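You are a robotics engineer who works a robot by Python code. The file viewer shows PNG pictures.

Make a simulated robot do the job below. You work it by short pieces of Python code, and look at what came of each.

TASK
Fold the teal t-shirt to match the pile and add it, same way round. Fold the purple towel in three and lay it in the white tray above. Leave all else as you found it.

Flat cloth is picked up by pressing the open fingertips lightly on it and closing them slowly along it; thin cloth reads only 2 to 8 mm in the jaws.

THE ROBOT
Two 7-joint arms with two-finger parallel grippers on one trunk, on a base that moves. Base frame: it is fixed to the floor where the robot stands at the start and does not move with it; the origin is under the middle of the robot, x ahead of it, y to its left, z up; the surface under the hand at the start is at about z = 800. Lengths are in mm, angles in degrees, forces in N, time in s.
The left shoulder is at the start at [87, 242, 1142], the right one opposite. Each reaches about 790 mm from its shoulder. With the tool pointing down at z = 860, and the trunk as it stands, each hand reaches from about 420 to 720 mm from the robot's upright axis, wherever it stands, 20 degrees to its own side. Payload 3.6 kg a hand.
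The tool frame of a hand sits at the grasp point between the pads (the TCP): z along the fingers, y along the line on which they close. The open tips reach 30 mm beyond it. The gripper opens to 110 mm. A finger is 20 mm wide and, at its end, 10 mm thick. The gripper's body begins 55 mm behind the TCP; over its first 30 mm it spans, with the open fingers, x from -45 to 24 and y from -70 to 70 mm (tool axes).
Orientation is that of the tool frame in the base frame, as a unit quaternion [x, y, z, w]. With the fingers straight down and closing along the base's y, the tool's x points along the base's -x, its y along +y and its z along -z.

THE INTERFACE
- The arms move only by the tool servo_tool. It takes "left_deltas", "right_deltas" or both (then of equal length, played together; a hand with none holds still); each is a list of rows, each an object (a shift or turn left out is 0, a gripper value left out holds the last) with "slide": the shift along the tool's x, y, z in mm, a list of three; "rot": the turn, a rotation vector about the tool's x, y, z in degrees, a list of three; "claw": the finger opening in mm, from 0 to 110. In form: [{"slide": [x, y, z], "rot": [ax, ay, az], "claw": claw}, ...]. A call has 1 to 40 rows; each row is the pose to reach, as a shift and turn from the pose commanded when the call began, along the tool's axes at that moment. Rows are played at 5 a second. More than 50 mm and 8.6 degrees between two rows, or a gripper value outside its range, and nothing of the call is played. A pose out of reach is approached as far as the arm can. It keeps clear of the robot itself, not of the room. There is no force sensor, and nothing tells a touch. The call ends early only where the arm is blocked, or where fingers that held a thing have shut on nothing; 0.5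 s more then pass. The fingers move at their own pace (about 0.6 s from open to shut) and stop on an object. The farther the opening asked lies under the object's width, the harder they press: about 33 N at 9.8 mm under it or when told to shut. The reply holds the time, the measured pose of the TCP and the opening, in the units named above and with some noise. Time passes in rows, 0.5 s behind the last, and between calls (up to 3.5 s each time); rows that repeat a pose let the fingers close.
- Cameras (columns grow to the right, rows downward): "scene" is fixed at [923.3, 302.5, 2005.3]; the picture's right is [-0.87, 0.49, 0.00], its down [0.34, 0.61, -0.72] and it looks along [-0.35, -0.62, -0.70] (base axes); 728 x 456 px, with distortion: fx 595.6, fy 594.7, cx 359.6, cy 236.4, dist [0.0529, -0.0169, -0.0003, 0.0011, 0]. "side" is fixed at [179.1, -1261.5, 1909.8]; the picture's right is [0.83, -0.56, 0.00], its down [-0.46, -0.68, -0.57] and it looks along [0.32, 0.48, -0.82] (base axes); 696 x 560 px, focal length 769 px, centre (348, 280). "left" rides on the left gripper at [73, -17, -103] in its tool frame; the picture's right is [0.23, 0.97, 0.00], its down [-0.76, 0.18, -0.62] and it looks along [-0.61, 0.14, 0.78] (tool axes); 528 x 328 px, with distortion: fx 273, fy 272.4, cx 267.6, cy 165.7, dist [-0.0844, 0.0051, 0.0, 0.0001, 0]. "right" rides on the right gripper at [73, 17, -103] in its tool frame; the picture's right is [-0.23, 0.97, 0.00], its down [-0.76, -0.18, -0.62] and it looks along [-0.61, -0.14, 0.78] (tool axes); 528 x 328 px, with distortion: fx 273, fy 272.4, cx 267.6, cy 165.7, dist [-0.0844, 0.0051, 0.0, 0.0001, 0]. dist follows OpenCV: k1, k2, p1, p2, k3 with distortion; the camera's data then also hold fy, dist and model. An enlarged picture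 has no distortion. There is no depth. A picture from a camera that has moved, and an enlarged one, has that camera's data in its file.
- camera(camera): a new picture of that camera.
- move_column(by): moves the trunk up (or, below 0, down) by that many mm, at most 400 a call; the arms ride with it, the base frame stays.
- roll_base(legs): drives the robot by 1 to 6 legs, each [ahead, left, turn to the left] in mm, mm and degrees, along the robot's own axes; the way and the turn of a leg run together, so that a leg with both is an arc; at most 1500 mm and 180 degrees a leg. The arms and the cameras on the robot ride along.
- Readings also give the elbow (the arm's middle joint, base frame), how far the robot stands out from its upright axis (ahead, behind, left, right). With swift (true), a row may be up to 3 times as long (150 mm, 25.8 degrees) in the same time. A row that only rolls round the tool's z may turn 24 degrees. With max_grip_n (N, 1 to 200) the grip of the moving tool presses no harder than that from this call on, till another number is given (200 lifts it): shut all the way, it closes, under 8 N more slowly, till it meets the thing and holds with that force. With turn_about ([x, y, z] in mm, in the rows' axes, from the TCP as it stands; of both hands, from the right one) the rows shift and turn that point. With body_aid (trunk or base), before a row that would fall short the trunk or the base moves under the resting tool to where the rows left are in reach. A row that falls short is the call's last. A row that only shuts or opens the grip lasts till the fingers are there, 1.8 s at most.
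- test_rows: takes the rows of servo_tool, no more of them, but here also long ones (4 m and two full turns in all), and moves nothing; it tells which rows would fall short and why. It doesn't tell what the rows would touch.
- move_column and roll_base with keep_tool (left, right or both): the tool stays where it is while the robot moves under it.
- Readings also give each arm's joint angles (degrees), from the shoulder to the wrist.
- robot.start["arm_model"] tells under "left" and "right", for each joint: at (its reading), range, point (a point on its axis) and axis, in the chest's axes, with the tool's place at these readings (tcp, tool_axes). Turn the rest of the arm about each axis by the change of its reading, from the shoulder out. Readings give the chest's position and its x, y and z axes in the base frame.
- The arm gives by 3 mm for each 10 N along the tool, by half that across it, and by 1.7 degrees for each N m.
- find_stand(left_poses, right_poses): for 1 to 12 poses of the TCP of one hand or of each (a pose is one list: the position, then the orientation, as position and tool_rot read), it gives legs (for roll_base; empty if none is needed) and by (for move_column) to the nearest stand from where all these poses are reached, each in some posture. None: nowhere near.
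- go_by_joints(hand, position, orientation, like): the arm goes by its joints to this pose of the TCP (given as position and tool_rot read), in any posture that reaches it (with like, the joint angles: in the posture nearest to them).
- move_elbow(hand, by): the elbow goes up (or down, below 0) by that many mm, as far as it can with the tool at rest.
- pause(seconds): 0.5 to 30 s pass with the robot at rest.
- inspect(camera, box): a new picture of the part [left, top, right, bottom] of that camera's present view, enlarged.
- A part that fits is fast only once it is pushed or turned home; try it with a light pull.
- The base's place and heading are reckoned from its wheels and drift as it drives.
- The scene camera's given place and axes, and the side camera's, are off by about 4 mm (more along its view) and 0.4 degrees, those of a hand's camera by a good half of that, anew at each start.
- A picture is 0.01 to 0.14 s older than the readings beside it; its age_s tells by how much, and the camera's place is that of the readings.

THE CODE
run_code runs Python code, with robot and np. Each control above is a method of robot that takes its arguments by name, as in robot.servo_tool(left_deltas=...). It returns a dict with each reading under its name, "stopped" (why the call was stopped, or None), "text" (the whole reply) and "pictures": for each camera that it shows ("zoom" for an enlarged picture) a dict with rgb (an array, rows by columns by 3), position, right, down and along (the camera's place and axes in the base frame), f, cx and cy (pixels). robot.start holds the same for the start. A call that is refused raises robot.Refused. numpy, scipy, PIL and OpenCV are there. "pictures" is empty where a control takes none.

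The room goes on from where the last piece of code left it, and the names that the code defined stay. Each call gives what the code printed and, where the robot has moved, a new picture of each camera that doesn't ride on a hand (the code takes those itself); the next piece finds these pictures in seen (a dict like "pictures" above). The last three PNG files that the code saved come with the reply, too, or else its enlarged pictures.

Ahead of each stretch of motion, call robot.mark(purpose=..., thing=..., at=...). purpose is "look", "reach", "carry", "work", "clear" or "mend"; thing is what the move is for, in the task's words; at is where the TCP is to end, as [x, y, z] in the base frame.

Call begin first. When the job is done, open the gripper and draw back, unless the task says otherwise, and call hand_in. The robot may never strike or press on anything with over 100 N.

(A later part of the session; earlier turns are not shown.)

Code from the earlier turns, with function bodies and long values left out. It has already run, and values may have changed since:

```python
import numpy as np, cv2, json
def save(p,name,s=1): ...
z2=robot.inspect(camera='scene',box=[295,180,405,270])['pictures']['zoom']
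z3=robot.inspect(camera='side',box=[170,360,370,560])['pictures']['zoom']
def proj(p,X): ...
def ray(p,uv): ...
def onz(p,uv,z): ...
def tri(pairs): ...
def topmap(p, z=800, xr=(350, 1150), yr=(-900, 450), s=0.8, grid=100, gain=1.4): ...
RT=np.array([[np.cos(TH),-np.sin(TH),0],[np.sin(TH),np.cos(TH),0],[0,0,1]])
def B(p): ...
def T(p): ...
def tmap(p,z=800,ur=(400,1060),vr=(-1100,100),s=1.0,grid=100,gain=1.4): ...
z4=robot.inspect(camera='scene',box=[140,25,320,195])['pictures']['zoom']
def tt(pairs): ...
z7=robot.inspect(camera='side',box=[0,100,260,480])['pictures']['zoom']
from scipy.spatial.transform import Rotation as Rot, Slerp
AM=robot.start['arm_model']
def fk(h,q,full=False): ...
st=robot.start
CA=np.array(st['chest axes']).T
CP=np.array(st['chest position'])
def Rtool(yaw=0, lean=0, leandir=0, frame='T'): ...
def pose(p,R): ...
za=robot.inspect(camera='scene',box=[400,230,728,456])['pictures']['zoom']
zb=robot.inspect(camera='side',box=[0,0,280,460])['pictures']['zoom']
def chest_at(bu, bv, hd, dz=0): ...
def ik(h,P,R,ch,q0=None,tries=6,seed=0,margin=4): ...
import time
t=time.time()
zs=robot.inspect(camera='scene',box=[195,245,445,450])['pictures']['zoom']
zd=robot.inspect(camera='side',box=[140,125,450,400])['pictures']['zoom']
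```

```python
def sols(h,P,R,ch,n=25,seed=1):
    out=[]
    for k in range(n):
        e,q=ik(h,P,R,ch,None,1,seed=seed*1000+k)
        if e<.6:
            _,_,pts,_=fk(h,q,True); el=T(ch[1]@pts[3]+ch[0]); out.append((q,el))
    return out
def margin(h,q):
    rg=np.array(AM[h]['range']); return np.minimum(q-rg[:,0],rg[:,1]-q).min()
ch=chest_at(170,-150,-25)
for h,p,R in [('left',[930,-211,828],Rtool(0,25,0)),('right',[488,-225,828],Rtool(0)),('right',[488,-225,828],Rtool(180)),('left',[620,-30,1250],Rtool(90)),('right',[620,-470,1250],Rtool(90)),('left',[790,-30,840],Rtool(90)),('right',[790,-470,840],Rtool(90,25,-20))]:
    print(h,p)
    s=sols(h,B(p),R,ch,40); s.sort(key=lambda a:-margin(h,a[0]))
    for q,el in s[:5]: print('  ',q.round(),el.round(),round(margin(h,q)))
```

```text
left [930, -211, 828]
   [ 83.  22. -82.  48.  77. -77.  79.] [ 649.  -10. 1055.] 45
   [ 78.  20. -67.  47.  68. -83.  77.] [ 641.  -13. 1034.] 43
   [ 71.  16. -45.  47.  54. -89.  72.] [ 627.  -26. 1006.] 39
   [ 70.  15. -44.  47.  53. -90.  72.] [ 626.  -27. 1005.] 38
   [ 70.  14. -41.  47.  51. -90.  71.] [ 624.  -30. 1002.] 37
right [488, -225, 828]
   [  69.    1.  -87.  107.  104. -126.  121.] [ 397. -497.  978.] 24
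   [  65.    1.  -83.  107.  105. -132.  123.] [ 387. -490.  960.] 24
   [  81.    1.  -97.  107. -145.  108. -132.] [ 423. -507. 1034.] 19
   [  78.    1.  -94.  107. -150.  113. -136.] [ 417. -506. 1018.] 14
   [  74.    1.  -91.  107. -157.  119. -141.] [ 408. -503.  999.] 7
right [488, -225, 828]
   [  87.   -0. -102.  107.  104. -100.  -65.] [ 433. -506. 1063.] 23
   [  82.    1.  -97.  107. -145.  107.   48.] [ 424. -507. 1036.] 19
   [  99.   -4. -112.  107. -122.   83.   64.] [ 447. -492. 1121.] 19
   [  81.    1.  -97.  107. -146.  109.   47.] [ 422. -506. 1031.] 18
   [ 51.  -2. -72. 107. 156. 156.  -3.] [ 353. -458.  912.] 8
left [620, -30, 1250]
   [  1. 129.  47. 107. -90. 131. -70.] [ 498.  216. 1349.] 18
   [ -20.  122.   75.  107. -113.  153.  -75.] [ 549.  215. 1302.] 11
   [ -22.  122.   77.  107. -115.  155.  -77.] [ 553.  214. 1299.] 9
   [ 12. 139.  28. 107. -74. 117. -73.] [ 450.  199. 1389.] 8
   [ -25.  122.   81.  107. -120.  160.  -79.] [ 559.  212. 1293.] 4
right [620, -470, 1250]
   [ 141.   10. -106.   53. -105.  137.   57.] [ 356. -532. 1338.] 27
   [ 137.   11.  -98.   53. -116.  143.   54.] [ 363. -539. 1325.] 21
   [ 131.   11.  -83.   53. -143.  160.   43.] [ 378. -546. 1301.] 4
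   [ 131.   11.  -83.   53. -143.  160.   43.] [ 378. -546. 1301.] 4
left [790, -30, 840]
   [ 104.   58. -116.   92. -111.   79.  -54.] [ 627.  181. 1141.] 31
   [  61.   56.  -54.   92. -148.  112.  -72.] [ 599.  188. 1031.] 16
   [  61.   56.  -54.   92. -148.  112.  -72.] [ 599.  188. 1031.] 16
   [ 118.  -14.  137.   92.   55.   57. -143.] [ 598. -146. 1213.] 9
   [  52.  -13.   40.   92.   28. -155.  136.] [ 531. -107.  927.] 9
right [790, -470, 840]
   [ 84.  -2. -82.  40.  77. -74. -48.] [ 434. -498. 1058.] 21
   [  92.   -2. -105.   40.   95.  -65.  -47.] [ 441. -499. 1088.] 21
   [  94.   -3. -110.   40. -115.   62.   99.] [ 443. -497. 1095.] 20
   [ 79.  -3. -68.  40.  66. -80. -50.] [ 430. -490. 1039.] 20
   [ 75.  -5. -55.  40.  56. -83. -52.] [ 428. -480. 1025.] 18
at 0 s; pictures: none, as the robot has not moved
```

```python
from scipy.interpolate import PchipInterpolator
cmd={}; last=robot.start; claw={'left':110.,'right':110.}
def meas(h,o=None):
    o=o or last
    return np.array(o[h+'_position'],float),Rot.from_quat(o[h+'_tool_rot']).as_matrix()
def sync(hs=('left','right')):
    for h in hs: cmd[h]=meas(h)
sync()
def base_now():
    x,y,a=last['robot x, y, heading']; p=T([x,y,0]); return p[0],p[1],a+20
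def show(o=None):
    o=o or last
    print('t',o['time'],'stopped',o['stopped'],'base',np.round(base_now(),1),'chest',o['chest position'])
    for h in('left','right'):
        P,R=meas(h,o); print(' ',h,T(P).round(1),'meas-cmd',T(P-cmd[h][0]).round(1),'rot err',np.degrees(Rot.from_matrix(R@cmd[h][1].T).magnitude()).round(1),'gap',o[h+'_finger_gap'],'q',np.round(o[h+'_joint angles']).astype(int).tolist(),'elb',T(o[h+'_elbow']).round())
def deltas(h,seq,start=None):
    P0,R0=start or cmd[h]; rows=[]
    for P,R,c in seq:
        r={'slide':[float(a) for a in R0.T@(P-P0)],'rot':[float(a) for a in Rot.from_matrix(R0.T@R).as_rotvec(degrees=True)]}
        if c is not None: r['claw']=float(c)
        rows.append(r)
    return rows
def path(wps,step=32,rstep=7.5,start=None,ease=True,nmin=1):
    """wps: {hand:[(p_table,R,claw),...]} equal lengths -> smooth sampled {hand:[(P_base,R,claw)]}"""
    hs=list(wps); K=len(wps[hs[0]]); data={}
    for h in hs:
        s=(start or cmd)[h]
        Ps=[s[0]]+[B(w[0]) for w in wps[h]]; Rs=[s[1]]; cs=[claw[h]]
        for w in wps[h]:
            Rs.append(Rs[-1] if w[1] is None else w[1]); cs.append(cs[-1] if w[2] is None else w[2])
        data[h]=(np.array(Ps),Rot.from_matrix(np.array(Rs)),np.array(cs,float))
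    seg=np.zeros(K)
    for h in hs:
        Ps,Rs,cs=data[h]
        seg=np.maximum(seg,np.maximum(np.linalg.norm(np.diff(Ps,axis=0),axis=1)/step,np.degrees((Rs[1:]*Rs[:-1].inv()).magnitude())/rstep))
    seg=np.maximum(seg,.3); tk=np.r_[0,np.cumsum(seg)]
    n=max(nmin,int(np.ceil(tk[-1]))+(2 if ease else 0))
    while True:
        w=np.ones(n)
        if ease and n>=4: w[0]=.35;w[1]=.75;w[-1]=.3;w[-2]=.7
        ts=np.minimum(np.cumsum(w)/w.sum()*tk[-1],tk[-1]); out={};ok=True
        for h in hs:
            Ps,Rs,cs=data[h]
            P=PchipInterpolator(tk,Ps)(ts); R=Slerp(tk,Rs)(ts); c=np.interp(ts,tk,cs)
            dP=np.linalg.norm(np.diff(np.vstack([Ps[0],P]),axis=0),axis=1).max()
            Ra=Rot.concatenate([Rs[0],R]); dR=np.degrees((Ra[1:]*Ra[:-1].inv()).magnitude()).max()
            if dP>49 or dR>8.5: ok=False
            cc=[];prev=cs[0]
            for i,x in enumerate(c):
                if abs(x-prev)>=4 and (abs(cs[-1]-x)>=4 or abs(cs[-1]-x)<1e-6): prev=x; cc.append(round(float(x),1))
                else: cc.append(None)
            out[h]=[(P[i],R[i].as_matrix(),cc[i]) for i in range(n)]
        if ok: return out
        n+=1
def play(seqs,**kw):
    global last
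    n=len(next(iter(seqs.values())))
    nch=int(np.ceil(n/40)); sz=int(np.ceil(n/nch))
    for i in range(0,n,sz):
        a={h+'_deltas':deltas(h,s[i:i+sz]) for h,s in seqs.items()}
        last=robot.servo_tool(**a,**kw)
        for h,s in seqs.items():
            cmd[h]=s[i:i+sz][-1][:2]
            for r in s[i:i+sz]:
                if r[2] is not None: claw[h]=r[2]
        if last['stopped']:
            print('STOPPED',last['text']); sync(list(seqs)); return False
    return True
def test(seqs,stand=None,verbose=True):
    # stand: pretend the base stood at (u,v,heading); poses are carried into the present base place
    a={}
    for h,s in seqs.items():
        if stand is not None:
            bu,bv,hd=base_now(); Rz=Rot.from_euler('z',hd-stand[2],degrees=True).as_matrix()
            s=[(B([bu,bv,0])+Rz@(P-B([stand[0],stand[1],0])),Rz@R,c) for P,R,c in s]
        if len(s)>40:
            idx=np.unique(np.round(np.linspace(0,len(s)-1,40)).astype(int)); s=[s[i] for i in idx]
        a[h+'_deltas']=deltas(h,[(P,R,None) for P,R,c in s])
    o=robot.test_rows(**a)
    if verbose: print(o['text'])
    return o
def at_stand(stand):
    bu,bv,hd=base_now(); Rz=Rot.from_euler('z',stand[2]-hd,degrees=True).as_matrix()
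    return {h:(B([stand[0],stand[1],0])+Rz@(cmd[h][0]-B([bu,bv,0])),Rz@cmd[h][1]) for h in cmd}
def W(wl): return [(B(p),R,None) for p,R in wl]
# chest plate corners
for z in (1050,1100,1150,1200): print(z,onz(za,(545/1.3,165/1.3),z).round(),onz(za,(855/1.3,430/1.3),z).round())
for stand in [(180,-190,-20),(170,-150,-25),(150,-150,-30)]:
    s0=at_stand(stand); print(stand,{h:T(s0[h][0]).round() for h in s0})
    o=test({'left':W([([700,-210,950],Rtool(-10,10,0)),([850,-211,900],Rtool(0,20,0)),([918,-211,870],Rtool(0,20,0)),([918,-211,828],Rtool(0,20,0))]),
          'right':W([([420,-480,1000],Rtool(-90)),([470,-330,930],Rtool(-150)),([488,-225,870],Rtool(180)),([488,-225,828],Rtool(180))])},stand)
print(o.keys())
```

```text
1050 [ 110. -169. 1050.] [  99.  112. 1050.]
1100 [ 153. -144. 1100.] [ 142.  122. 1100.]
1150 [ 196. -120. 1150.] [ 185.  132. 1150.]
1200 [ 238.  -95. 1200.] [ 228.  142. 1200.]
(180, -190, -20) {'left': array([ 497., -341.,  951.]), 'right': array([ 320., -644., 1035.])}
right hand would fall short: row 1, 2, 3, 4 (row 1: joint 4 at its end (1 is at the shoulder); short by 152.0 mm and 54.0 degrees; the last pose is in reach with the trunk moved by -100.0 mm; with body_aid the robot looks for a place from which the rows are in reach)
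(170, -150, -25) {'left': array([ 473., -328.,  951.]), 'right': array([ 270., -615., 1035.])}
right hand would fall short: row 2, 3, 4 (row 2: joint 1, 2 at its end (1 is at the shoulder); short by 72.0 mm and 25.0 degrees; the last pose is in reach with the trunk moved by -100.0 mm; with body_aid the robot looks for a place from which the rows are in reach)
(150, -150, -30) {'left': array([ 436., -354.,  951.]), 'right': array([ 209., -622., 1035.])}
right hand would fall short: row 2, 3, 4 (row 2: joint 1, 2 at its end (1 is at the shoulder); short by 117.0 mm and 39.0 degrees; the last pose is in reach with the trunk moved by -100.0 mm; with body_aid the robot looks for a place from which the rows are in reach)
dict_keys(['stopped', 'text', 'right hand would fall short', 'pictures'])
at 0 s; pictures: scene, side
```

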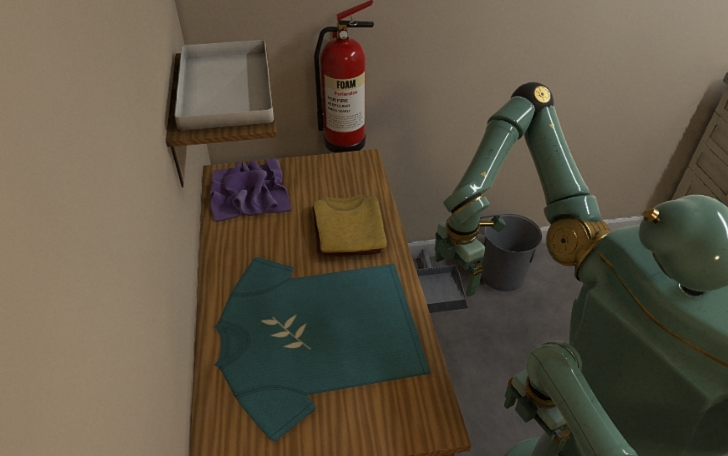

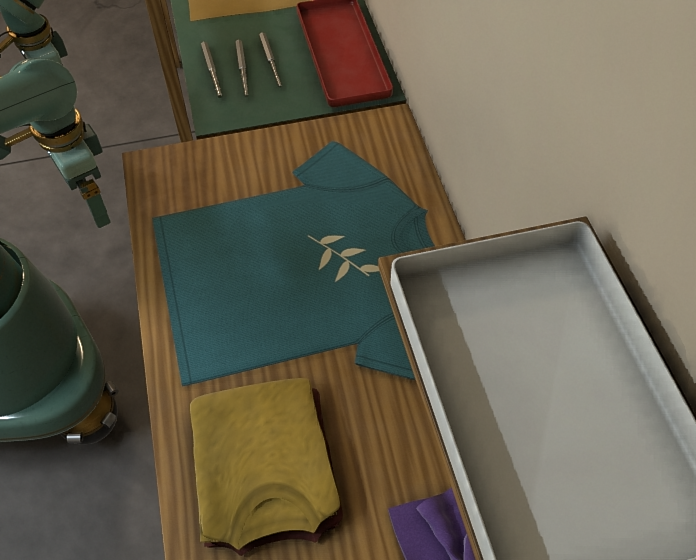

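```python
for stand in [(180,-190,-20),(170,-150,-25),(160,-170,-25),(190,-170,-15)]:
    s0=at_stand(stand); print('---',stand)
    o=test({'left':W([([700,-210,950],Rtool(-10,10,0)),([850,-211,900],Rtool(0,20,0)),([918,-211,870],Rtool(0,20,0)),([918,-211,828],Rtool(0,20,0)),
                      ([880,-200,950],Rtool(10,20,0)),([800,-120,1100],Rtool(35,25,0)),([700,-60,1230],Rtool(55,30,0))]),
          'right':W([([500,-640,960],Rtool(-90)),([560,-420,900],Rtool(-150)),([488,-225,870],Rtool(180)),([488,-225,828],Rtool(180)),
                      ([470,-290,950],Rtool(190)),([460,-365,1100],Rtool(215,20,-20)),([460,-410,1230],Rtool(235,30,-20))])},stand)
```

```text
--- (180, -190, -20)
right hand would fall short: row 2, 3, 4, 5, 6, 7 (row 2: joint 1, 2 at its end (1 is at the shoulder); short by 42.0 mm and 11.0 degrees; another posture of the arm reaches the last pose; with body_aid the robot looks for a place from which the rows are in reach)
--- (170, -150, -25)
right hand would fall short: row 2, 3, 4, 5, 6, 7 (row 2: joint 1, 2 at its end (1 is at the shoulder); short by 63.0 mm and 16.0 degrees; another posture of the arm reaches the last pose; with body_aid the robot looks for a place from which the rows are in reach)
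--- (160, -170, -25)
right hand would fall short: row 2, 3, 4, 5, 6, 7 (row 2: joint 1, 2 at its end (1 is at the shoulder); short by 86.0 mm and 22.0 degrees; another posture of the arm reaches the last pose; with body_aid the robot looks for a place from which the rows are in reach)
--- (190, -170, -15)
right hand would fall short: row 3, 4, 5, 6 (row 3: joint 1, 2 at its end (1 is at the shoulder); short by 182.0 mm and 26.0 degrees; another posture of the arm reaches the last pose; with body_aid the robot looks for a place from which the rows are in reach)
at 0 s; pictures: scene, side
```

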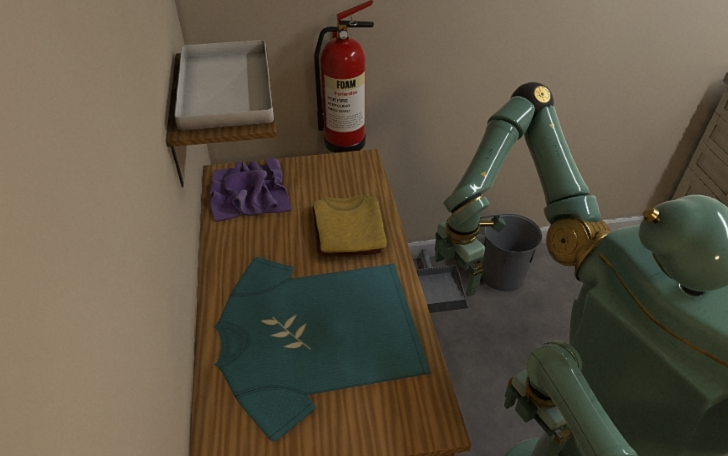

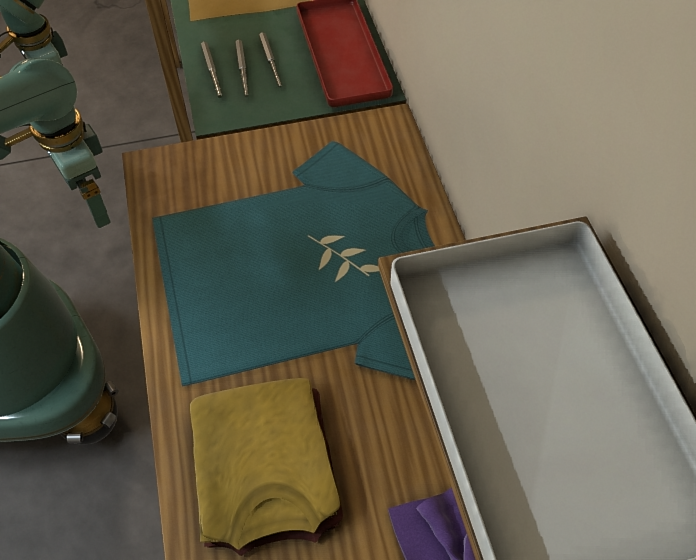

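```python
def best(h,p,R,ch,n=10,fam=True):
    s=[]
    for q0 in ([100,20,-100,80,-120,90,0],[140,20,-120,90,-100,120,0],[60,30,-60,100,-120,120,0],[160,40,-140,100,-80,100,0],[120,50,-90,110,-140,140,0]):
        e,q=ik(h,B(p),R,ch,np.array(q0,float),1)
        if e<.6 and q[1]<88 and q[5]>0: s.append((margin(h,q),q))
    if not s: return None
    s.sort(key=lambda a:-a[0]); return s[0]
for bu,dz in [(0,0),(50,0),(100,0),(50,120),(100,120)]:
    ch=chest_at(bu,-250,0,dz); print('base',bu,dz)
    for u,z in [(420,1225),(470,1200),(520,1130),(620,1020),(720,910),(800,835)]:
        r=[]
        for lean in(0,20,35,50,70):
            b=best('left',[u,-30,z],Rtool(90,lean,0),ch); r.append('--' if b is None else '%2d'%b[0])
        print('  ',u,z,r)
```

```text
base 0 0
   420 1225 ['21', '29', '18', ' 7', '--']
   470 1200 ['26', '35', '23', '12', '--']
   520 1130 ['36', '37', '24', '14', '--']
   620 1020 ['45', '40', '33', '16', '--']
   720 910 ['--', '43', '37', '16', '--']
   800 835 ['--', '--', '--', '24', '--']
base 50 0
   420 1225 ['19', '21', '11', '--', '--']
   470 1200 ['24', '25', '14', ' 4', '--']
   520 1130 ['35', '25', '14', ' 4', '--']
   620 1020 ['44', '39', '29', '11', '--']
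   720 910 ['37', '40', '29', ' 6', '--']
   800 835 ['--', '--', '42', '17', '--']
base 100 0
   420 1225 ['18', '14', ' 5', '--', '--']
   470 1200 ['23', '17', ' 7', '--', '--']
   520 1130 ['30', '16', ' 5', '--', '--']
   620 1020 ['44', '29', '18', ' 6', '--']
   720 910 ['43', '38', '22', '--', '--']
   800 835 ['--', '42', '30', '--', '--']
base 50 120
   420 1225 ['17', ' 4', '--', '--', '--']
   470 1200 ['25', '10', '--', '--', '--']
   520 1130 ['32', '17', ' 7', '--', '--']
   620 1020 ['40', '35', '15', '--', '--']
   720 910 ['--', '40', '22', '--', '--']
   800 835 ['--', '--', '--', '18', '--']
base 100 120
   420 1225 [' 7', '--', '--', '--', '--']
   470 1200 ['14', '--', '--', '--', '--']
   520 1130 ['21', ' 6', '--', '--', '--']
   620 1020 ['38', '29', '11', '--', '--']
   720 910 ['42', '36', '15', '--', '--']
   800 835 ['--', '15', '32', '--', '--']
at 0 s; pictures: none, as the robot has not moved
```

```python
def track(h,seq,ch,q0,verbose=True,every=4):
    cp,ca=ch; rg=np.array(AM[h]['range']); mid=rg.mean(1); half=(rg[:,1]-rg[:,0])/2
    q=np.array(q0,float); worst=99; werr=0
    for i,(P,R,_) in enumerate(seq):
        e,q=ik(h,P,R,ch,q,1,margin=2)
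        for _ in range(2):
            p,r,pts,ax=fk(h,q,True); J=np.vstack([np.cross(ax,p-pts).T,200*ax.T]); nv=np.linalg.svd(J)[2][-1]
            g=-((q-mid)/half)**5/half; stp=np.clip(nv@g*1500,-2,2)
            e,q=ik(h,P,R,ch,q+nv*stp,1,margin=2)
        worst=min(worst,margin(h,q)); werr=max(werr,e)
        if verbose and (i%every==0 or i==len(seq)-1):
            pts=fk(h,q,True)[2]; print('  ',h,i,T(P).round(),q.round(),'el',T(ca@pts[3]+cp).round(),round(e))
    return q,round(worst),round(werr)
SA=(180,-190,-20); chA=chest_at(*SA)
g={'left':(B([918,-211,828]),Rtool(2,20,0)),'right':(B([488,-225,828]),Rtool(182))}
def pairwp(c,ang,z,d,Rl,Rr):
    e=np.array([np.cos(np.radians(ang)),np.sin(np.radians(ang))])*d/2
    return ([c[0]+e[0],c[1]+e[1],z],Rl,None),([c[0]-e[0],c[1]-e[1],z],Rr,None)
ws=[pairwp((700,-225),2,900,428,Rtool(2,20,0),Rtool(182)),pairwp((650,-270),25,1040,428,Rtool(25,18,-5),Rtool(205,5,-20)),pairwp((580,-300),50,1160,428,Rtool(50,15,-15),Rtool(230,10,-20)),pairwp((525,-315),70,1215,428,Rtool(70,12,-20),Rtool(250,12,-20))]
sq=path({'left':[w[0] for w in ws],'right':[w[1] for w in ws]},start=g)
e,ql=ik('left',*g['left'],chA,np.array([90,15,-100,45,-110,70,-140.]),1); e2,qr=ik('right',*g['right'],chA,np.array([95,0,-108,107,-125,88,60.]),1)
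print(e,ql.round(),e2,qr.round())
print(track('left',sq['left'],chA,ql)); print(track('right',sq['right'],chA,qr))
```

```text
0.054831443448554076 [  94.   19. -107.   49. -119.   69. -140.] 0.011349236063258725 [  94.   -4. -109.  108. -128.   89.   67.]
   left 0 [ 918. -213.  839.] [  95.   20. -108.   50. -118.   70. -140.] el [ 654.  -21. 1104.] 0
   left 4 [ 903. -214.  942.] [ 108.   25. -109.   63. -117.   81. -135.] el [ 657.    6. 1168.] 0
   left 8 [ 853. -184. 1026.] [ 119.   35. -107.   82. -118.   92. -118.] el [ 642.   66. 1219.] 0
   left 12 [ 779. -155. 1112.] [ 130.   44. -103.   98. -116.  107. -103.] el [ 614.  118. 1257.] 0
   left 16 [ 682. -128. 1180.] [ 140.   50.  -95.  111. -113.  122.  -85.] el [ 584.  156. 1279.] 0
   left 20 [ 598. -114. 1215.] [ 144.   52.  -86.  119. -107.  132.  -66.] el [ 568.  168. 1292.] 0
(array([ 144.15522512,   51.81342914,  -85.58242938,  119.28782176,
       -106.62607824,  132.48002441,  -66.12872111]), 25, 0)
   right 0 [ 488. -225.  839.] [  96.   -4. -108.  109. -127.   90.   67.] el [ 485. -504. 1106.] 0
   right 4 [ 481. -253.  942.] [ 110.    2.  -98.  119. -116.   95.   59.] el [ 476. -535. 1186.] 0
   right 8 [ 459. -347. 1026.] [ 123.   22.  -93.  133. -105.   99.   36.] el [ 410. -627. 1254.] 0
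   right 12 [ 445. -423. 1112.] [135.  39. -88. 134. -97. 109.   0.] el [ 321. -685. 1289.] 0
   right 16 [ 445. -482. 1180.] [ 142.   49.  -86.  126. -100.  123.  -39.] el [ 263. -708. 1294.] 0
   right 20 [ 452. -516. 1215.] [ 146.   52.  -87.  119. -105.  131.  -65.] el [ 245. -712. 1296.] 0
(array([ 145.50483645,   51.68708553,  -87.20091296,  119.29304788,
       -105.25299395,  130.96126342,  -65.43958252]), 10, 0)
at 0 s; pictures: none, as the robot has not moved
```

```python
def leg_to(u,v,hd):
    bu,bv,h0=base_now(); th=np.radians(hd-h0)
    d=np.array([u-bu,v-bv]); a=-np.radians(h0)-th/2
    d=np.array([[np.cos(a),-np.sin(a)],[np.sin(a),np.cos(a)]])@d/np.sinc(th/2/np.pi)
    return [float(d[0]),float(d[1]),float(hd-h0)]
def drive(u,v,hd,**kw):
    global last
    l=leg_to(u,v,hd); last=robot.roll_base(legs=[l],**kw); sync(); print('leg',np.round(l,1)); show()
def mark(purpose,thing,p): robot.mark(purpose=purpose,thing=thing,at=[float(a) for a in B(p)])
mark('reach','teal t-shirt',[918,-211,828])
drive(*SA)
print(last['text'])
```

```text
leg [ 183.  -192.5  -40. ]
t 2.9 stopped None base [ 174.5 -193.9  -21.4] chest [150.4, -287.2, 1145.6]
  left [ 489.6 -352.8  950.8] meas-cmd [0. 0. 0.] rot err 0.0 gap 110.0 q [105, 7, -94, 113, -120, 103, -106] elb [ 639. -104. 1162.]
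  right [ 306.  -651.9 1034.5] meas-cmd [0. 0. 0.] rot err 0.0 gap 110.0 q [35, 127, -22, 141, -86, 81, -172] elb [  31. -670. 1317.]
time: 2.9
left_position: [339.4, -499.0, 950.8]
left_tool_rot: [0.348, 0.938, -0.002, -0.003]
left_finger_gap: 110.0
left_joint angles: [104.8, 7.0, -93.6, 112.9, -119.6, 102.9, -105.9]
left_elbow: [564.9, -316.8, 1162.0]
right_position: [64.6, -717.3, 1034.5]
right_tool_rot: [0.355, 0.935, -0.001, 0.002]
right_finger_gap: 110.0
right_joint angles: [35.1, 127.1, -22.4, 141.1, -86.1, 81.1, -172.1]
right_elbow: [-199.9, -640.3, 1317.0]
trunk travel left (down, up): [-259.0, 504.0]
robot x, y, heading: [97.7, -241.9, -41.4]
stands out: [460.0, 320.0, 310.0, 580.0]
chest position: [150.4, -287.2, 1145.6]
chest axes: [[0.7385, -0.6476, -0.1874], [0.6594, 0.7518, 0.0007], [0.1405, -0.1241, 0.9823]]
at 3 s; pictures: scene, side
```

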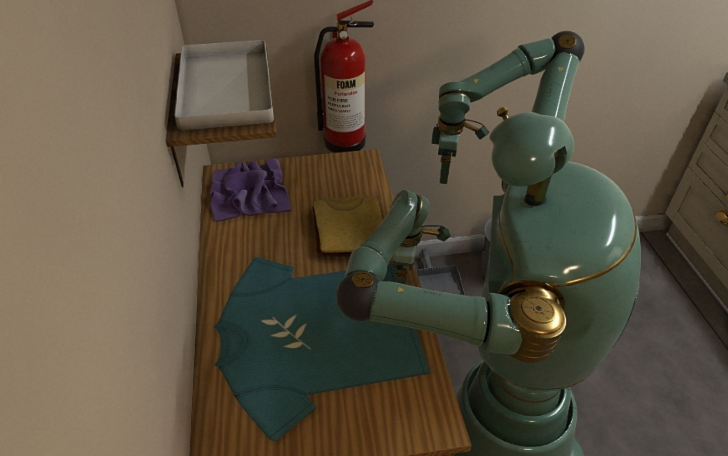

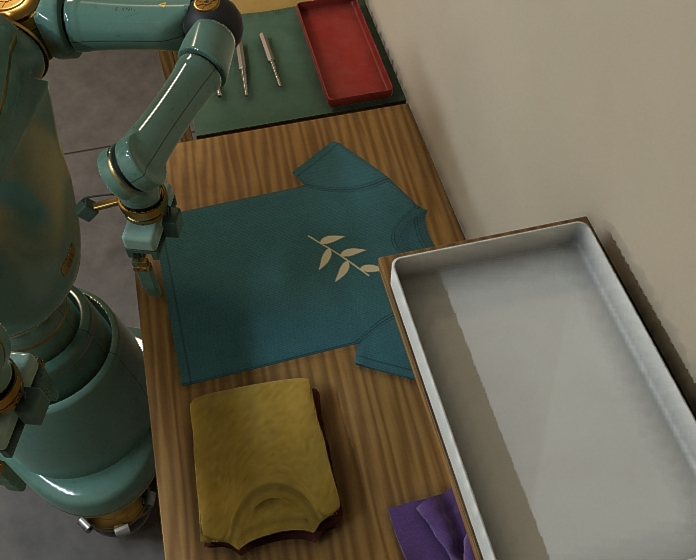

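```python
mark('reach','teal t-shirt',[918,-211,828])
sq=path({'left':[([720,-260,945],Rtool(-8,10,0),75),([895,-211,895],Rtool(2,20,0),60)]},step=40)
o=test(sq); 
if 'fall short' not in o['text']:
    play(sq); show()
    mark('reach','teal t-shirt',[488,-225,828])
    pr=pose([495,-240,925],Rtool(182))
    last=robot.go_by_joints(hand='right',position=pr[:3],orientation=pr[3:],like=[104,0,-102,116,-119,92,61]); sync(['right']); show()
    cl=robot.camera(camera='left')['pictures']['left']; cr=robot.camera(camera='right')['pictures']['right']
    save(np.vstack([cl['rgb'],cr['rgb']]),'a.png',1.5)
    save(np.hstack([tmap(cl,ur=(780,1020),vr=(-400,-50),s=1.6,grid=50),tmap(cr,ur=(400,640),vr=(-400,-50),s=1.6,grid=50)]),'b.png')
```

```text
every row is in reach
t 6.7 stopped None base [ 174.5 -193.7  -21.3] chest [150.7, -286.2, 1145.5]
  left [ 895.  -211.   895.8] meas-cmd [-0.  -0.   0.8] rot err 0.2 gap 60.0 q [100, 29, -103, 67, -127, 80, -137] elb [ 657.   16. 1133.]
  right [ 306.5 -651.  1034.8] meas-cmd [0.4 0.9 0.3] rot err 0.0 gap 110.0 q [35, 127, -22, 141, -86, 81, -172] elb [  31. -670. 1317.]
Traceback (most recent call last):
  File "code15", line 8, in <module>
    last=robot.go_by_joints(hand='right',position=pr[:3],orientation=pr[3:],like=[104,0,-102,116,-119,92,61]); sync(['right']); show()
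Refused: it found no way there; nothing moved
at 7 s; pictures: scene, side
```

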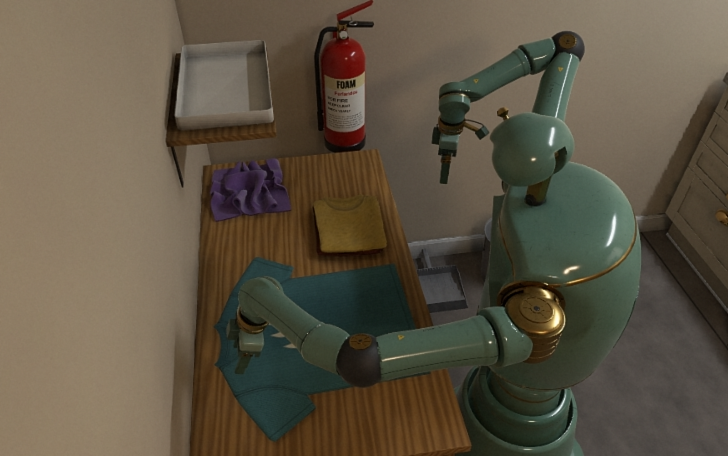

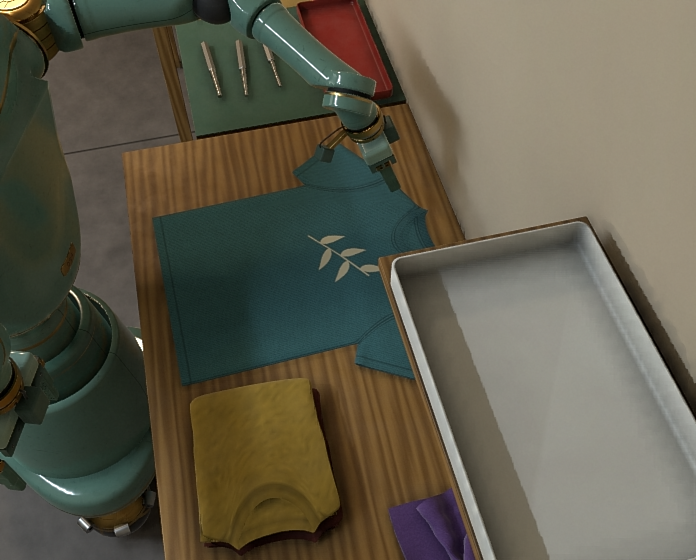

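```python
def chest_now(): return np.array(last['chest position']),np.array(last['chest axes']).T
def jline(h,q1):
    cp,ca=chest_now(); q0=np.array(last[h+'_joint angles']); Ps=np.array([T(ca@fk(h,q0+(q1-q0)*t)[0]+cp) for t in np.linspace(0,1,21)])
    d=Ps[-1]-Ps[0]; d/=np.linalg.norm(d); dev=np.linalg.norm(np.cross(Ps-Ps[0],d),axis=1).max()
    return round(dev),round(min(Ps[0,2],Ps[-1,2])-Ps[:,2].min()),Ps
for p,yaw in [([495,-240,925],182),([500,-330,960],190),([500,-420,980],200),([480,-520,1000],220)]:
    for q0 in ([104,0,-102,116,-119,92,61],[85,10,-80,116,-139,112,41]):
        e,q=ik('right',B(p),Rtool(yaw),chest_now(),np.array(q0,float),1); print(p,round(e),q.round(),jline('right',q)[:2])
cl=robot.camera(camera='left')['pictures']['left']
save(cl,'a.png',1.5); save(np.hstack([tmap(cl,ur=(780,1020),vr=(-400,-50),s=1.6,grid=50),tmap(zs,ur=(780,1020),vr=(-400,-50),s=1.6,grid=50)]),'b.png')
```

```text
[495, -240, 925] 0 [ 106.   -2.  -99.  111. -117.   95.   61.] (88, 0)
[495, -240, 925] 0 [  89.   -1.  -87.  111. -141.  120.   47.] (101, 5)
[500, -330, 960] 0 [ 113.   15.  -99.  120. -111.   94.   44.] (58, 0)
[500, -330, 960] 0 [  95.   15.  -83.  120. -133.  120.   32.] (71, 9)
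[500, -420, 980] 0 [ 119.   31. -103.  124. -107.   94.   21.] (39, 0)
[500, -420, 980] 0 [  99.   32.  -83.  124. -127.  118.   11.] (51, 13)
[480, -520, 1000] 0 [ 127.   49. -111.  127. -105.   96.  -17.] (31, 13)
[480, -520, 1000] 0 [ 105.   51.  -85.  127. -122.  117.  -24.] (38, 18)
at 7 s; pictures: a.png, b.png
```

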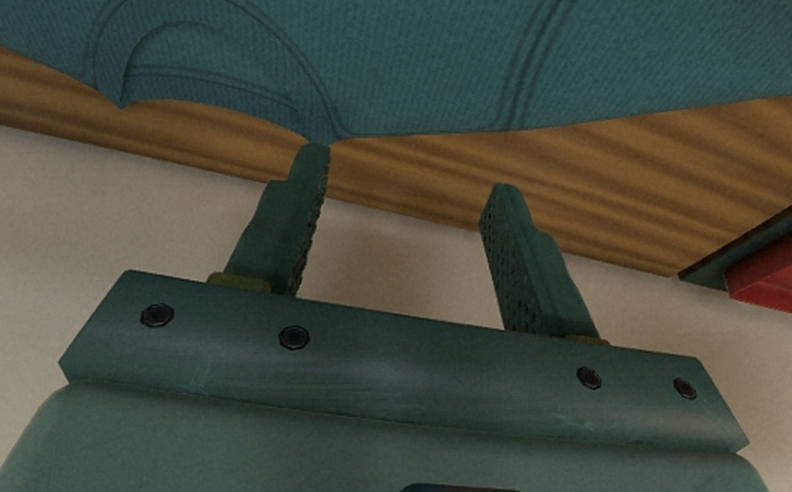

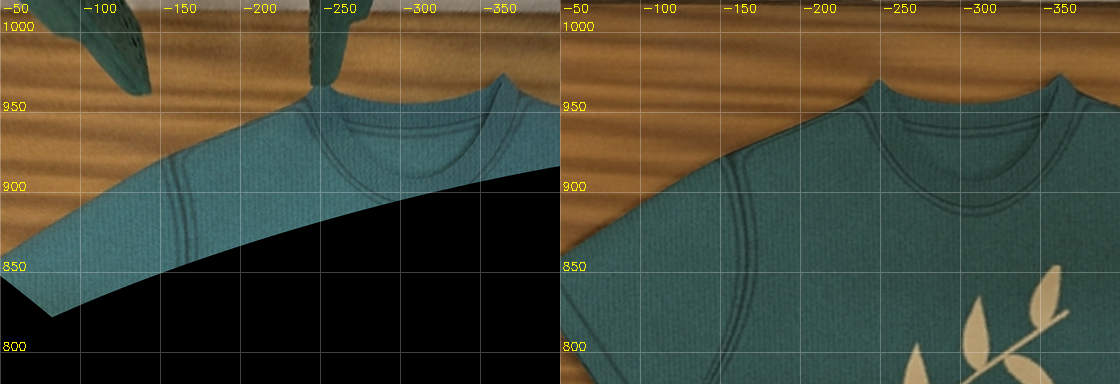

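```python
mark('reach','teal t-shirt',[488,-225,828])
pr=pose([510,-420,970],Rtool(195))
last=robot.go_by_joints(hand='right',position=pr[:3],orientation=pr[3:],like=[115,30,-101,121,-110,95,24]); sync(['right']); show()
print(last['text'][:200])
o=test({'right':W([([495,-260,900],Rtool(182)),([488,-225,870],Rtool(182)),([488,-225,826],Rtool(182))]+[(w[1][0],w[1][1]) for w in ws]),
        'left':W([([905,-211,880],Rtool(2,20,0)),([918,-211,860],Rtool(2,20,0)),([918,-211,826],Rtool(2,20,0))]+[(w[0][0],w[0][1]) for w in ws])})
```

```text
t 11.0 stopped None base [ 174.5 -193.7  -21.3] chest [150.9, -286.2, 1145.4]
  left [ 895.1 -211.1  895.8] meas-cmd [ 0.1 -0.1  0.8] rot err 0.1 gap 60.0 q [100, 29, -103, 67, -127, 80, -137] elb [ 657.   16. 1133.]
  right [ 510.  -419.6  970.1] meas-cmd [0. 0. 0.] rot err 0.0 gap 110.0 q [114, 31, -101, 122, -111, 96, 25] elb [ 378. -674. 1204.]
time: 11.0
left_position: [768.9, -504.5, 895.8]
left_tool_rot: [0.154, 0.972, -0.034, 0.171]
left_finger_gap: 60.0
left_joint angles: [100.3, 29.1, -102.8, 67.0, -126.6, 80.5, -136.8]
left_elbow: [62
every row is in reach
at 11 s; pictures: scene, side
```

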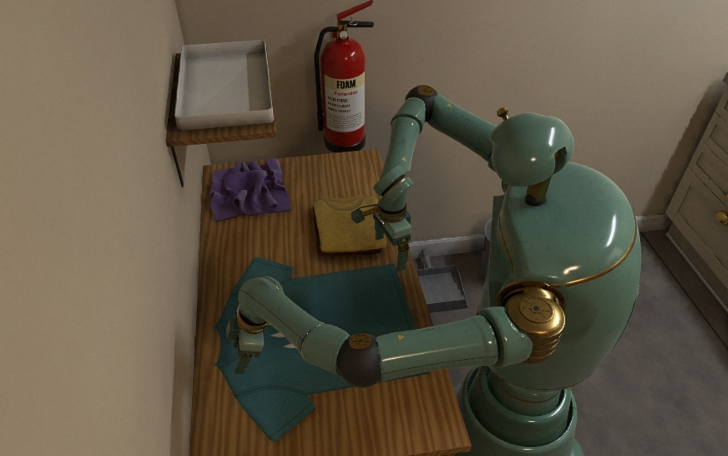

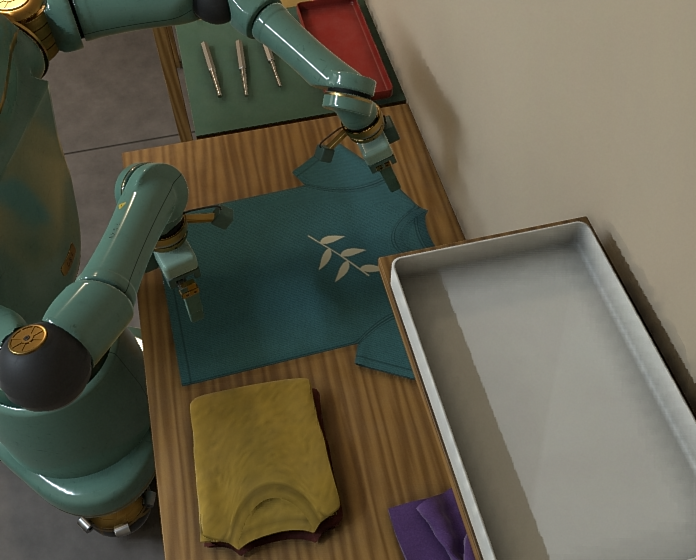

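```python
cr0=robot.camera(camera='right')['pictures']['right']
RL=Rtool(2,20,0); RR=Rtool(182)
sq=path({'left':[([910,-211,870],RL,60),([918,-211,842],RL,60)],'right':[([493,-255,895],Rtool(184),66),([488,-225,842],RR,60)]},step=35)
play(sq); show()
cl=robot.camera(camera='left')['pictures']['left']; cr=robot.camera(camera='right')['pictures']['right']
save(np.vstack([cl['rgb'],cr['rgb']]),'a.png',1.5)
save(np.hstack([tmap(cl,ur=(800,1020),vr=(-350,-100),s=1.6,grid=50),tmap(cr,ur=(400,620),vr=(-350,-100),s=1.6,grid=50),tmap(cr0,ur=(400,620),vr=(-550,-300),s=1.6,grid=50)]),'b.png')
```

```text
t 13.2 stopped None base [ 174.5 -193.7  -21.3] chest [150.9, -286.1, 1145.5]
  left [ 918.4 -210.9  843.8] meas-cmd [0.4 0.1 1.8] rot err 0.1 gap 60.0 q [94, 24, -102, 53, -125, 74, -141] elb [ 655.  -13. 1099.]
  right [ 487.1 -224.9  841.5] meas-cmd [-0.9  0.1 -0.5] rot err 0.2 gap 59.5 q [95, -6, -106, 107, -127, 91, 64] elb [ 475. -505. 1104.]
at 13 s; pictures: scene, side, a.png, b.png
```

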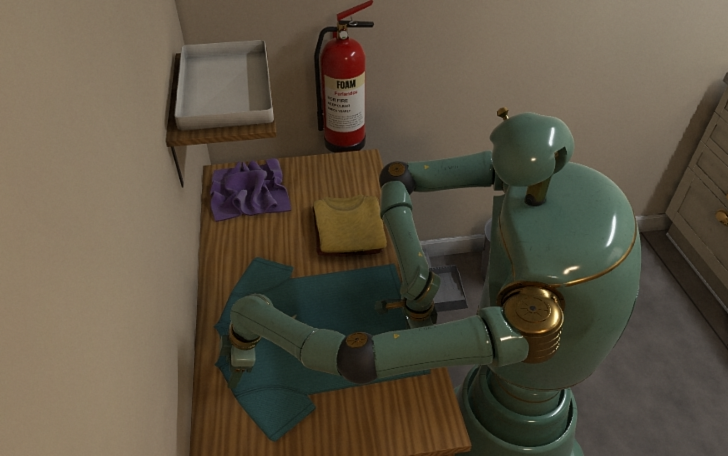

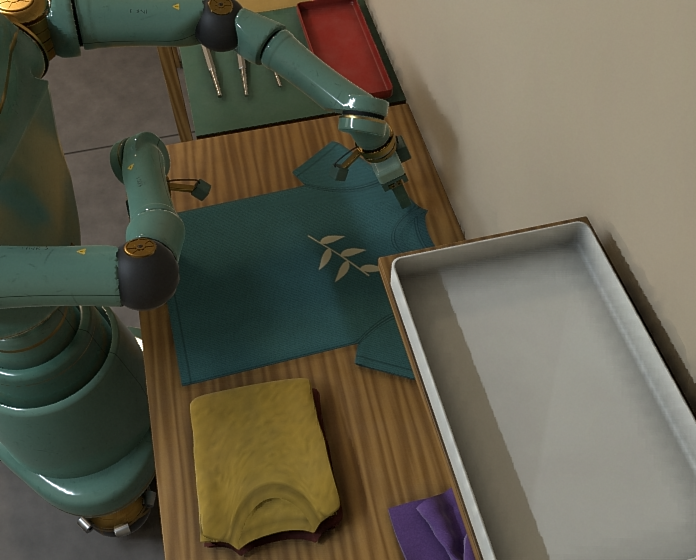

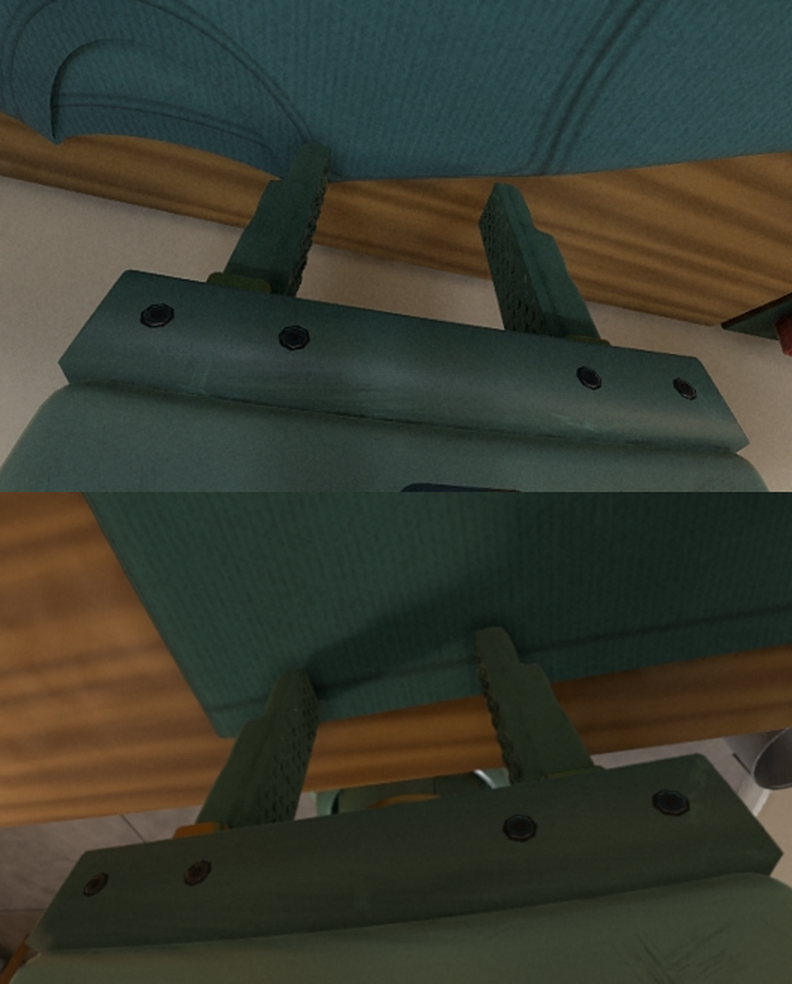

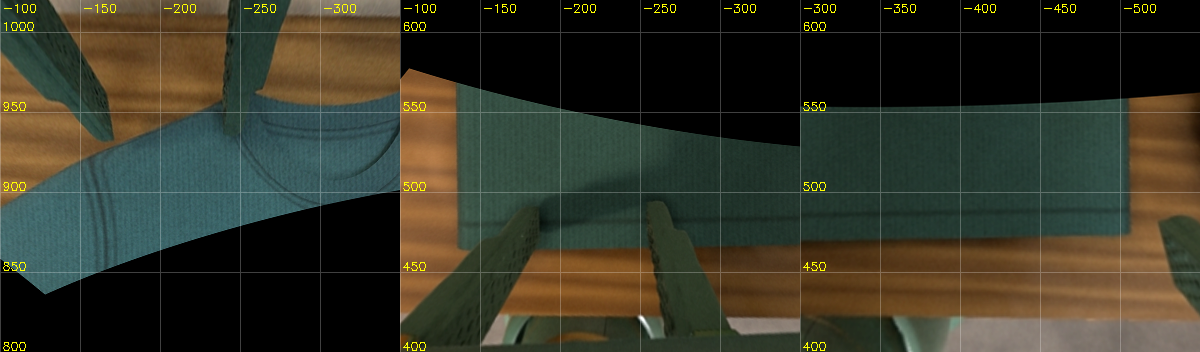

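```python
def lin(tg,n,claws=None):
    out={}
    for h,(p,R) in tg.items():
        P0,R0=cmd[h]; P1=P0 if p is None else B(p); R1=R0 if R is None else R
        sl=Slerp([0,1],Rot.from_matrix([R0,R1]))
        out[h]=[(P0+(P1-P0)*t,sl(t).as_matrix(),None if claws is None else claws[i]) for i,t in enumerate(np.linspace(0,1,n+1)[1:])]
    return out
play(lin({'left':([918,-211,829],RL),'right':([485,-224,829],RR)},4)); show()
```

```text
t 14.5 stopped None base [ 174.5 -193.7  -21.3] chest [150.6, -286.1, 1145.6]
  left [ 918.1 -210.7  830.5] meas-cmd [0.1 0.3 1.5] rot err 0.1 gap 60.0 q [92, 23, -102, 52, -125, 72, -141] elb [ 654.  -16. 1091.]
  right [ 485.5 -224.7  832.9] meas-cmd [ 0.5 -0.7  3.9] rot err 0.3 gap 59.5 q [94, -6, -107, 107, -128, 90, 65] elb [ 475. -505. 1098.]
at 15 s; pictures: scene, side
```

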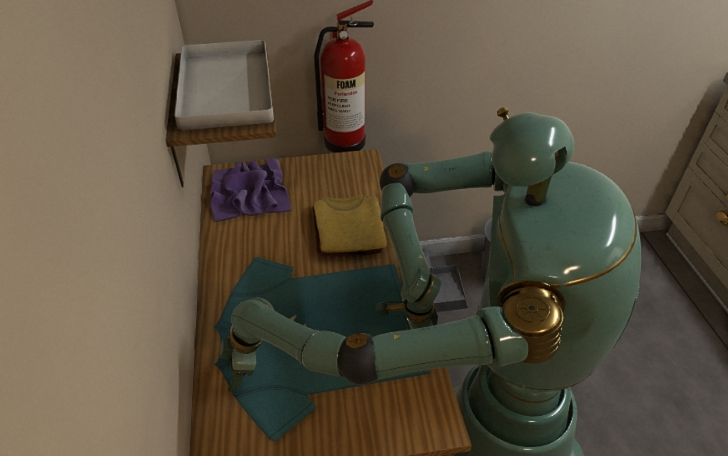

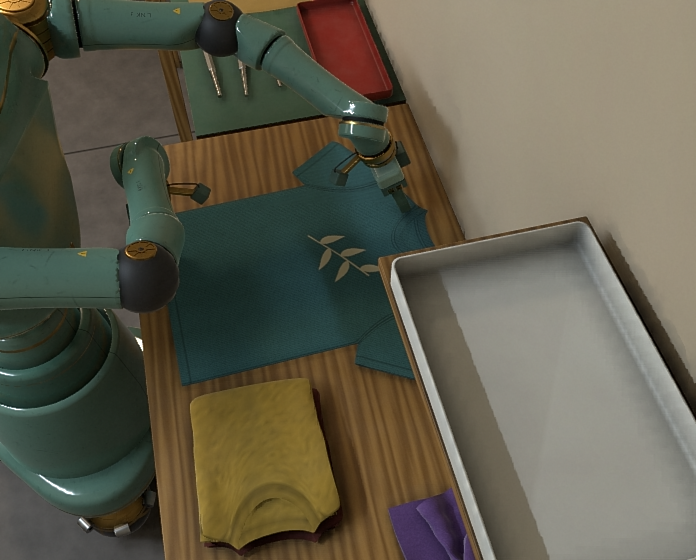

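```python
play(lin({'left':([918,-211,825.5],RL),'right':([485,-224,830],RR)},1)); show()
cl=robot.camera(camera='left')['pictures']['left']; cr=robot.camera(camera='right')['pictures']['right']
save(np.vstack([cl['rgb'],cr['rgb']]),'a.png',1.5)
```

```text
t 15.3 stopped None base [ 174.4 -193.6  -21.3] chest [150.2, -285.9, 1145.7]
  left [ 918.3 -210.7  829.9] meas-cmd [0.3 0.3 4.4] rot err 0.3 gap 60.0 q [92, 23, -102, 51, -125, 72, -141] elb [ 653.  -18. 1090.]
  right [ 484.8 -224.4  833. ] meas-cmd [-0.2 -0.4  3. ] rot err 0.4 gap 59.5 q [94, -6, -107, 107, -128, 90, 65] elb [ 475. -505. 1098.]
at 15 s; pictures: scene, side, a.png
```

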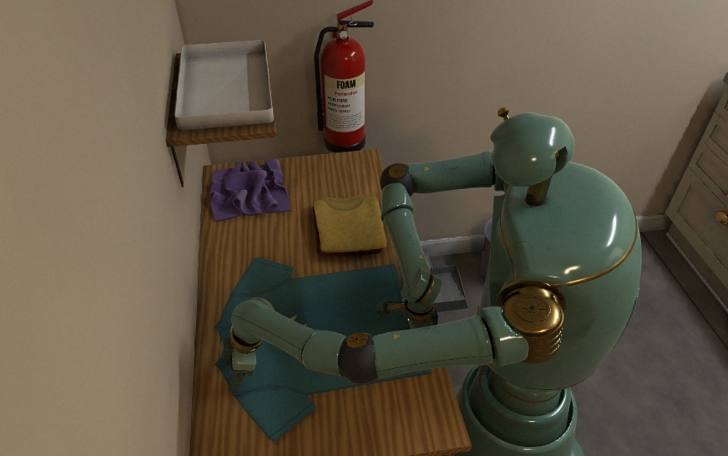

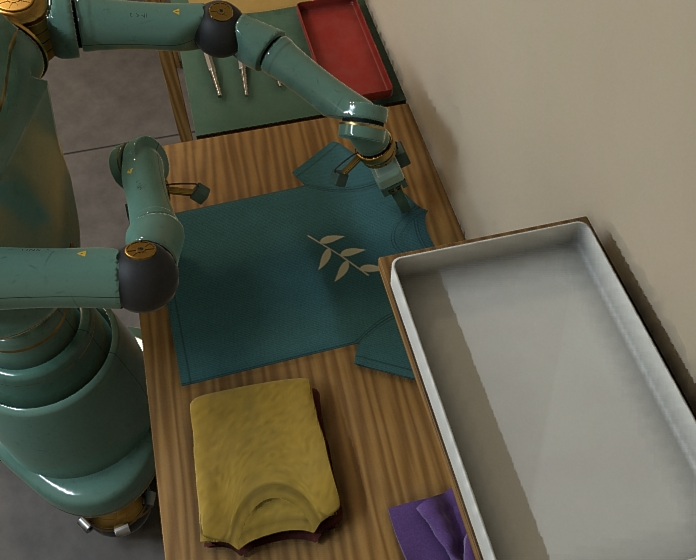

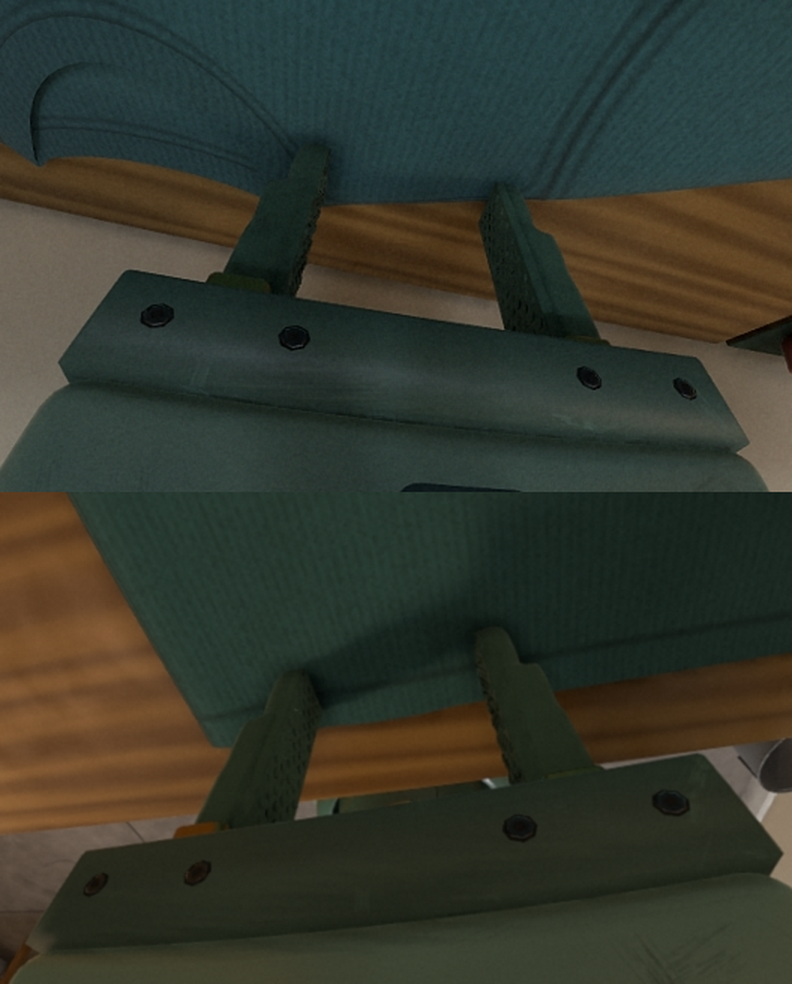

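```python
def pinch(hs,c0,stepc=6):
    cs=list(np.arange(c0-stepc,5,-stepc))+[0,0]
    play(lin({h:(None,None) for h in hs},len(cs),cs))
def hands(name='a.png',s=1.5,gain=1.3):
    global cl,cr
    cl=robot.camera(camera='left')['pictures']['left']; cr=robot.camera(camera='right')['pictures']['right']
    save(np.clip(np.vstack([cl['rgb'],cr['rgb']])*gain,0,255).astype(np.uint8),name,s)
pinch(['left','right'],60); show(); hands()
```

```text
t 38.2 stopped None base [ 174.5 -193.7  -21.3] chest [150.3, -285.7, 1145.6]
  left [ 917.8 -211.   829.8] meas-cmd [-0.2 -0.   4.3] rot err 0.1 gap 3.5 q [92, 23, -102, 51, -124, 72, -141] elb [ 653.  -18. 1090.]
  right [ 484.5 -224.2  833.1] meas-cmd [-0.5 -0.2  3.1] rot err 0.3 gap 7.0 q [94, -6, -107, 107, -128, 90, 65] elb [ 475. -505. 1098.]
at 38 s; pictures: scene, side, a.png
```

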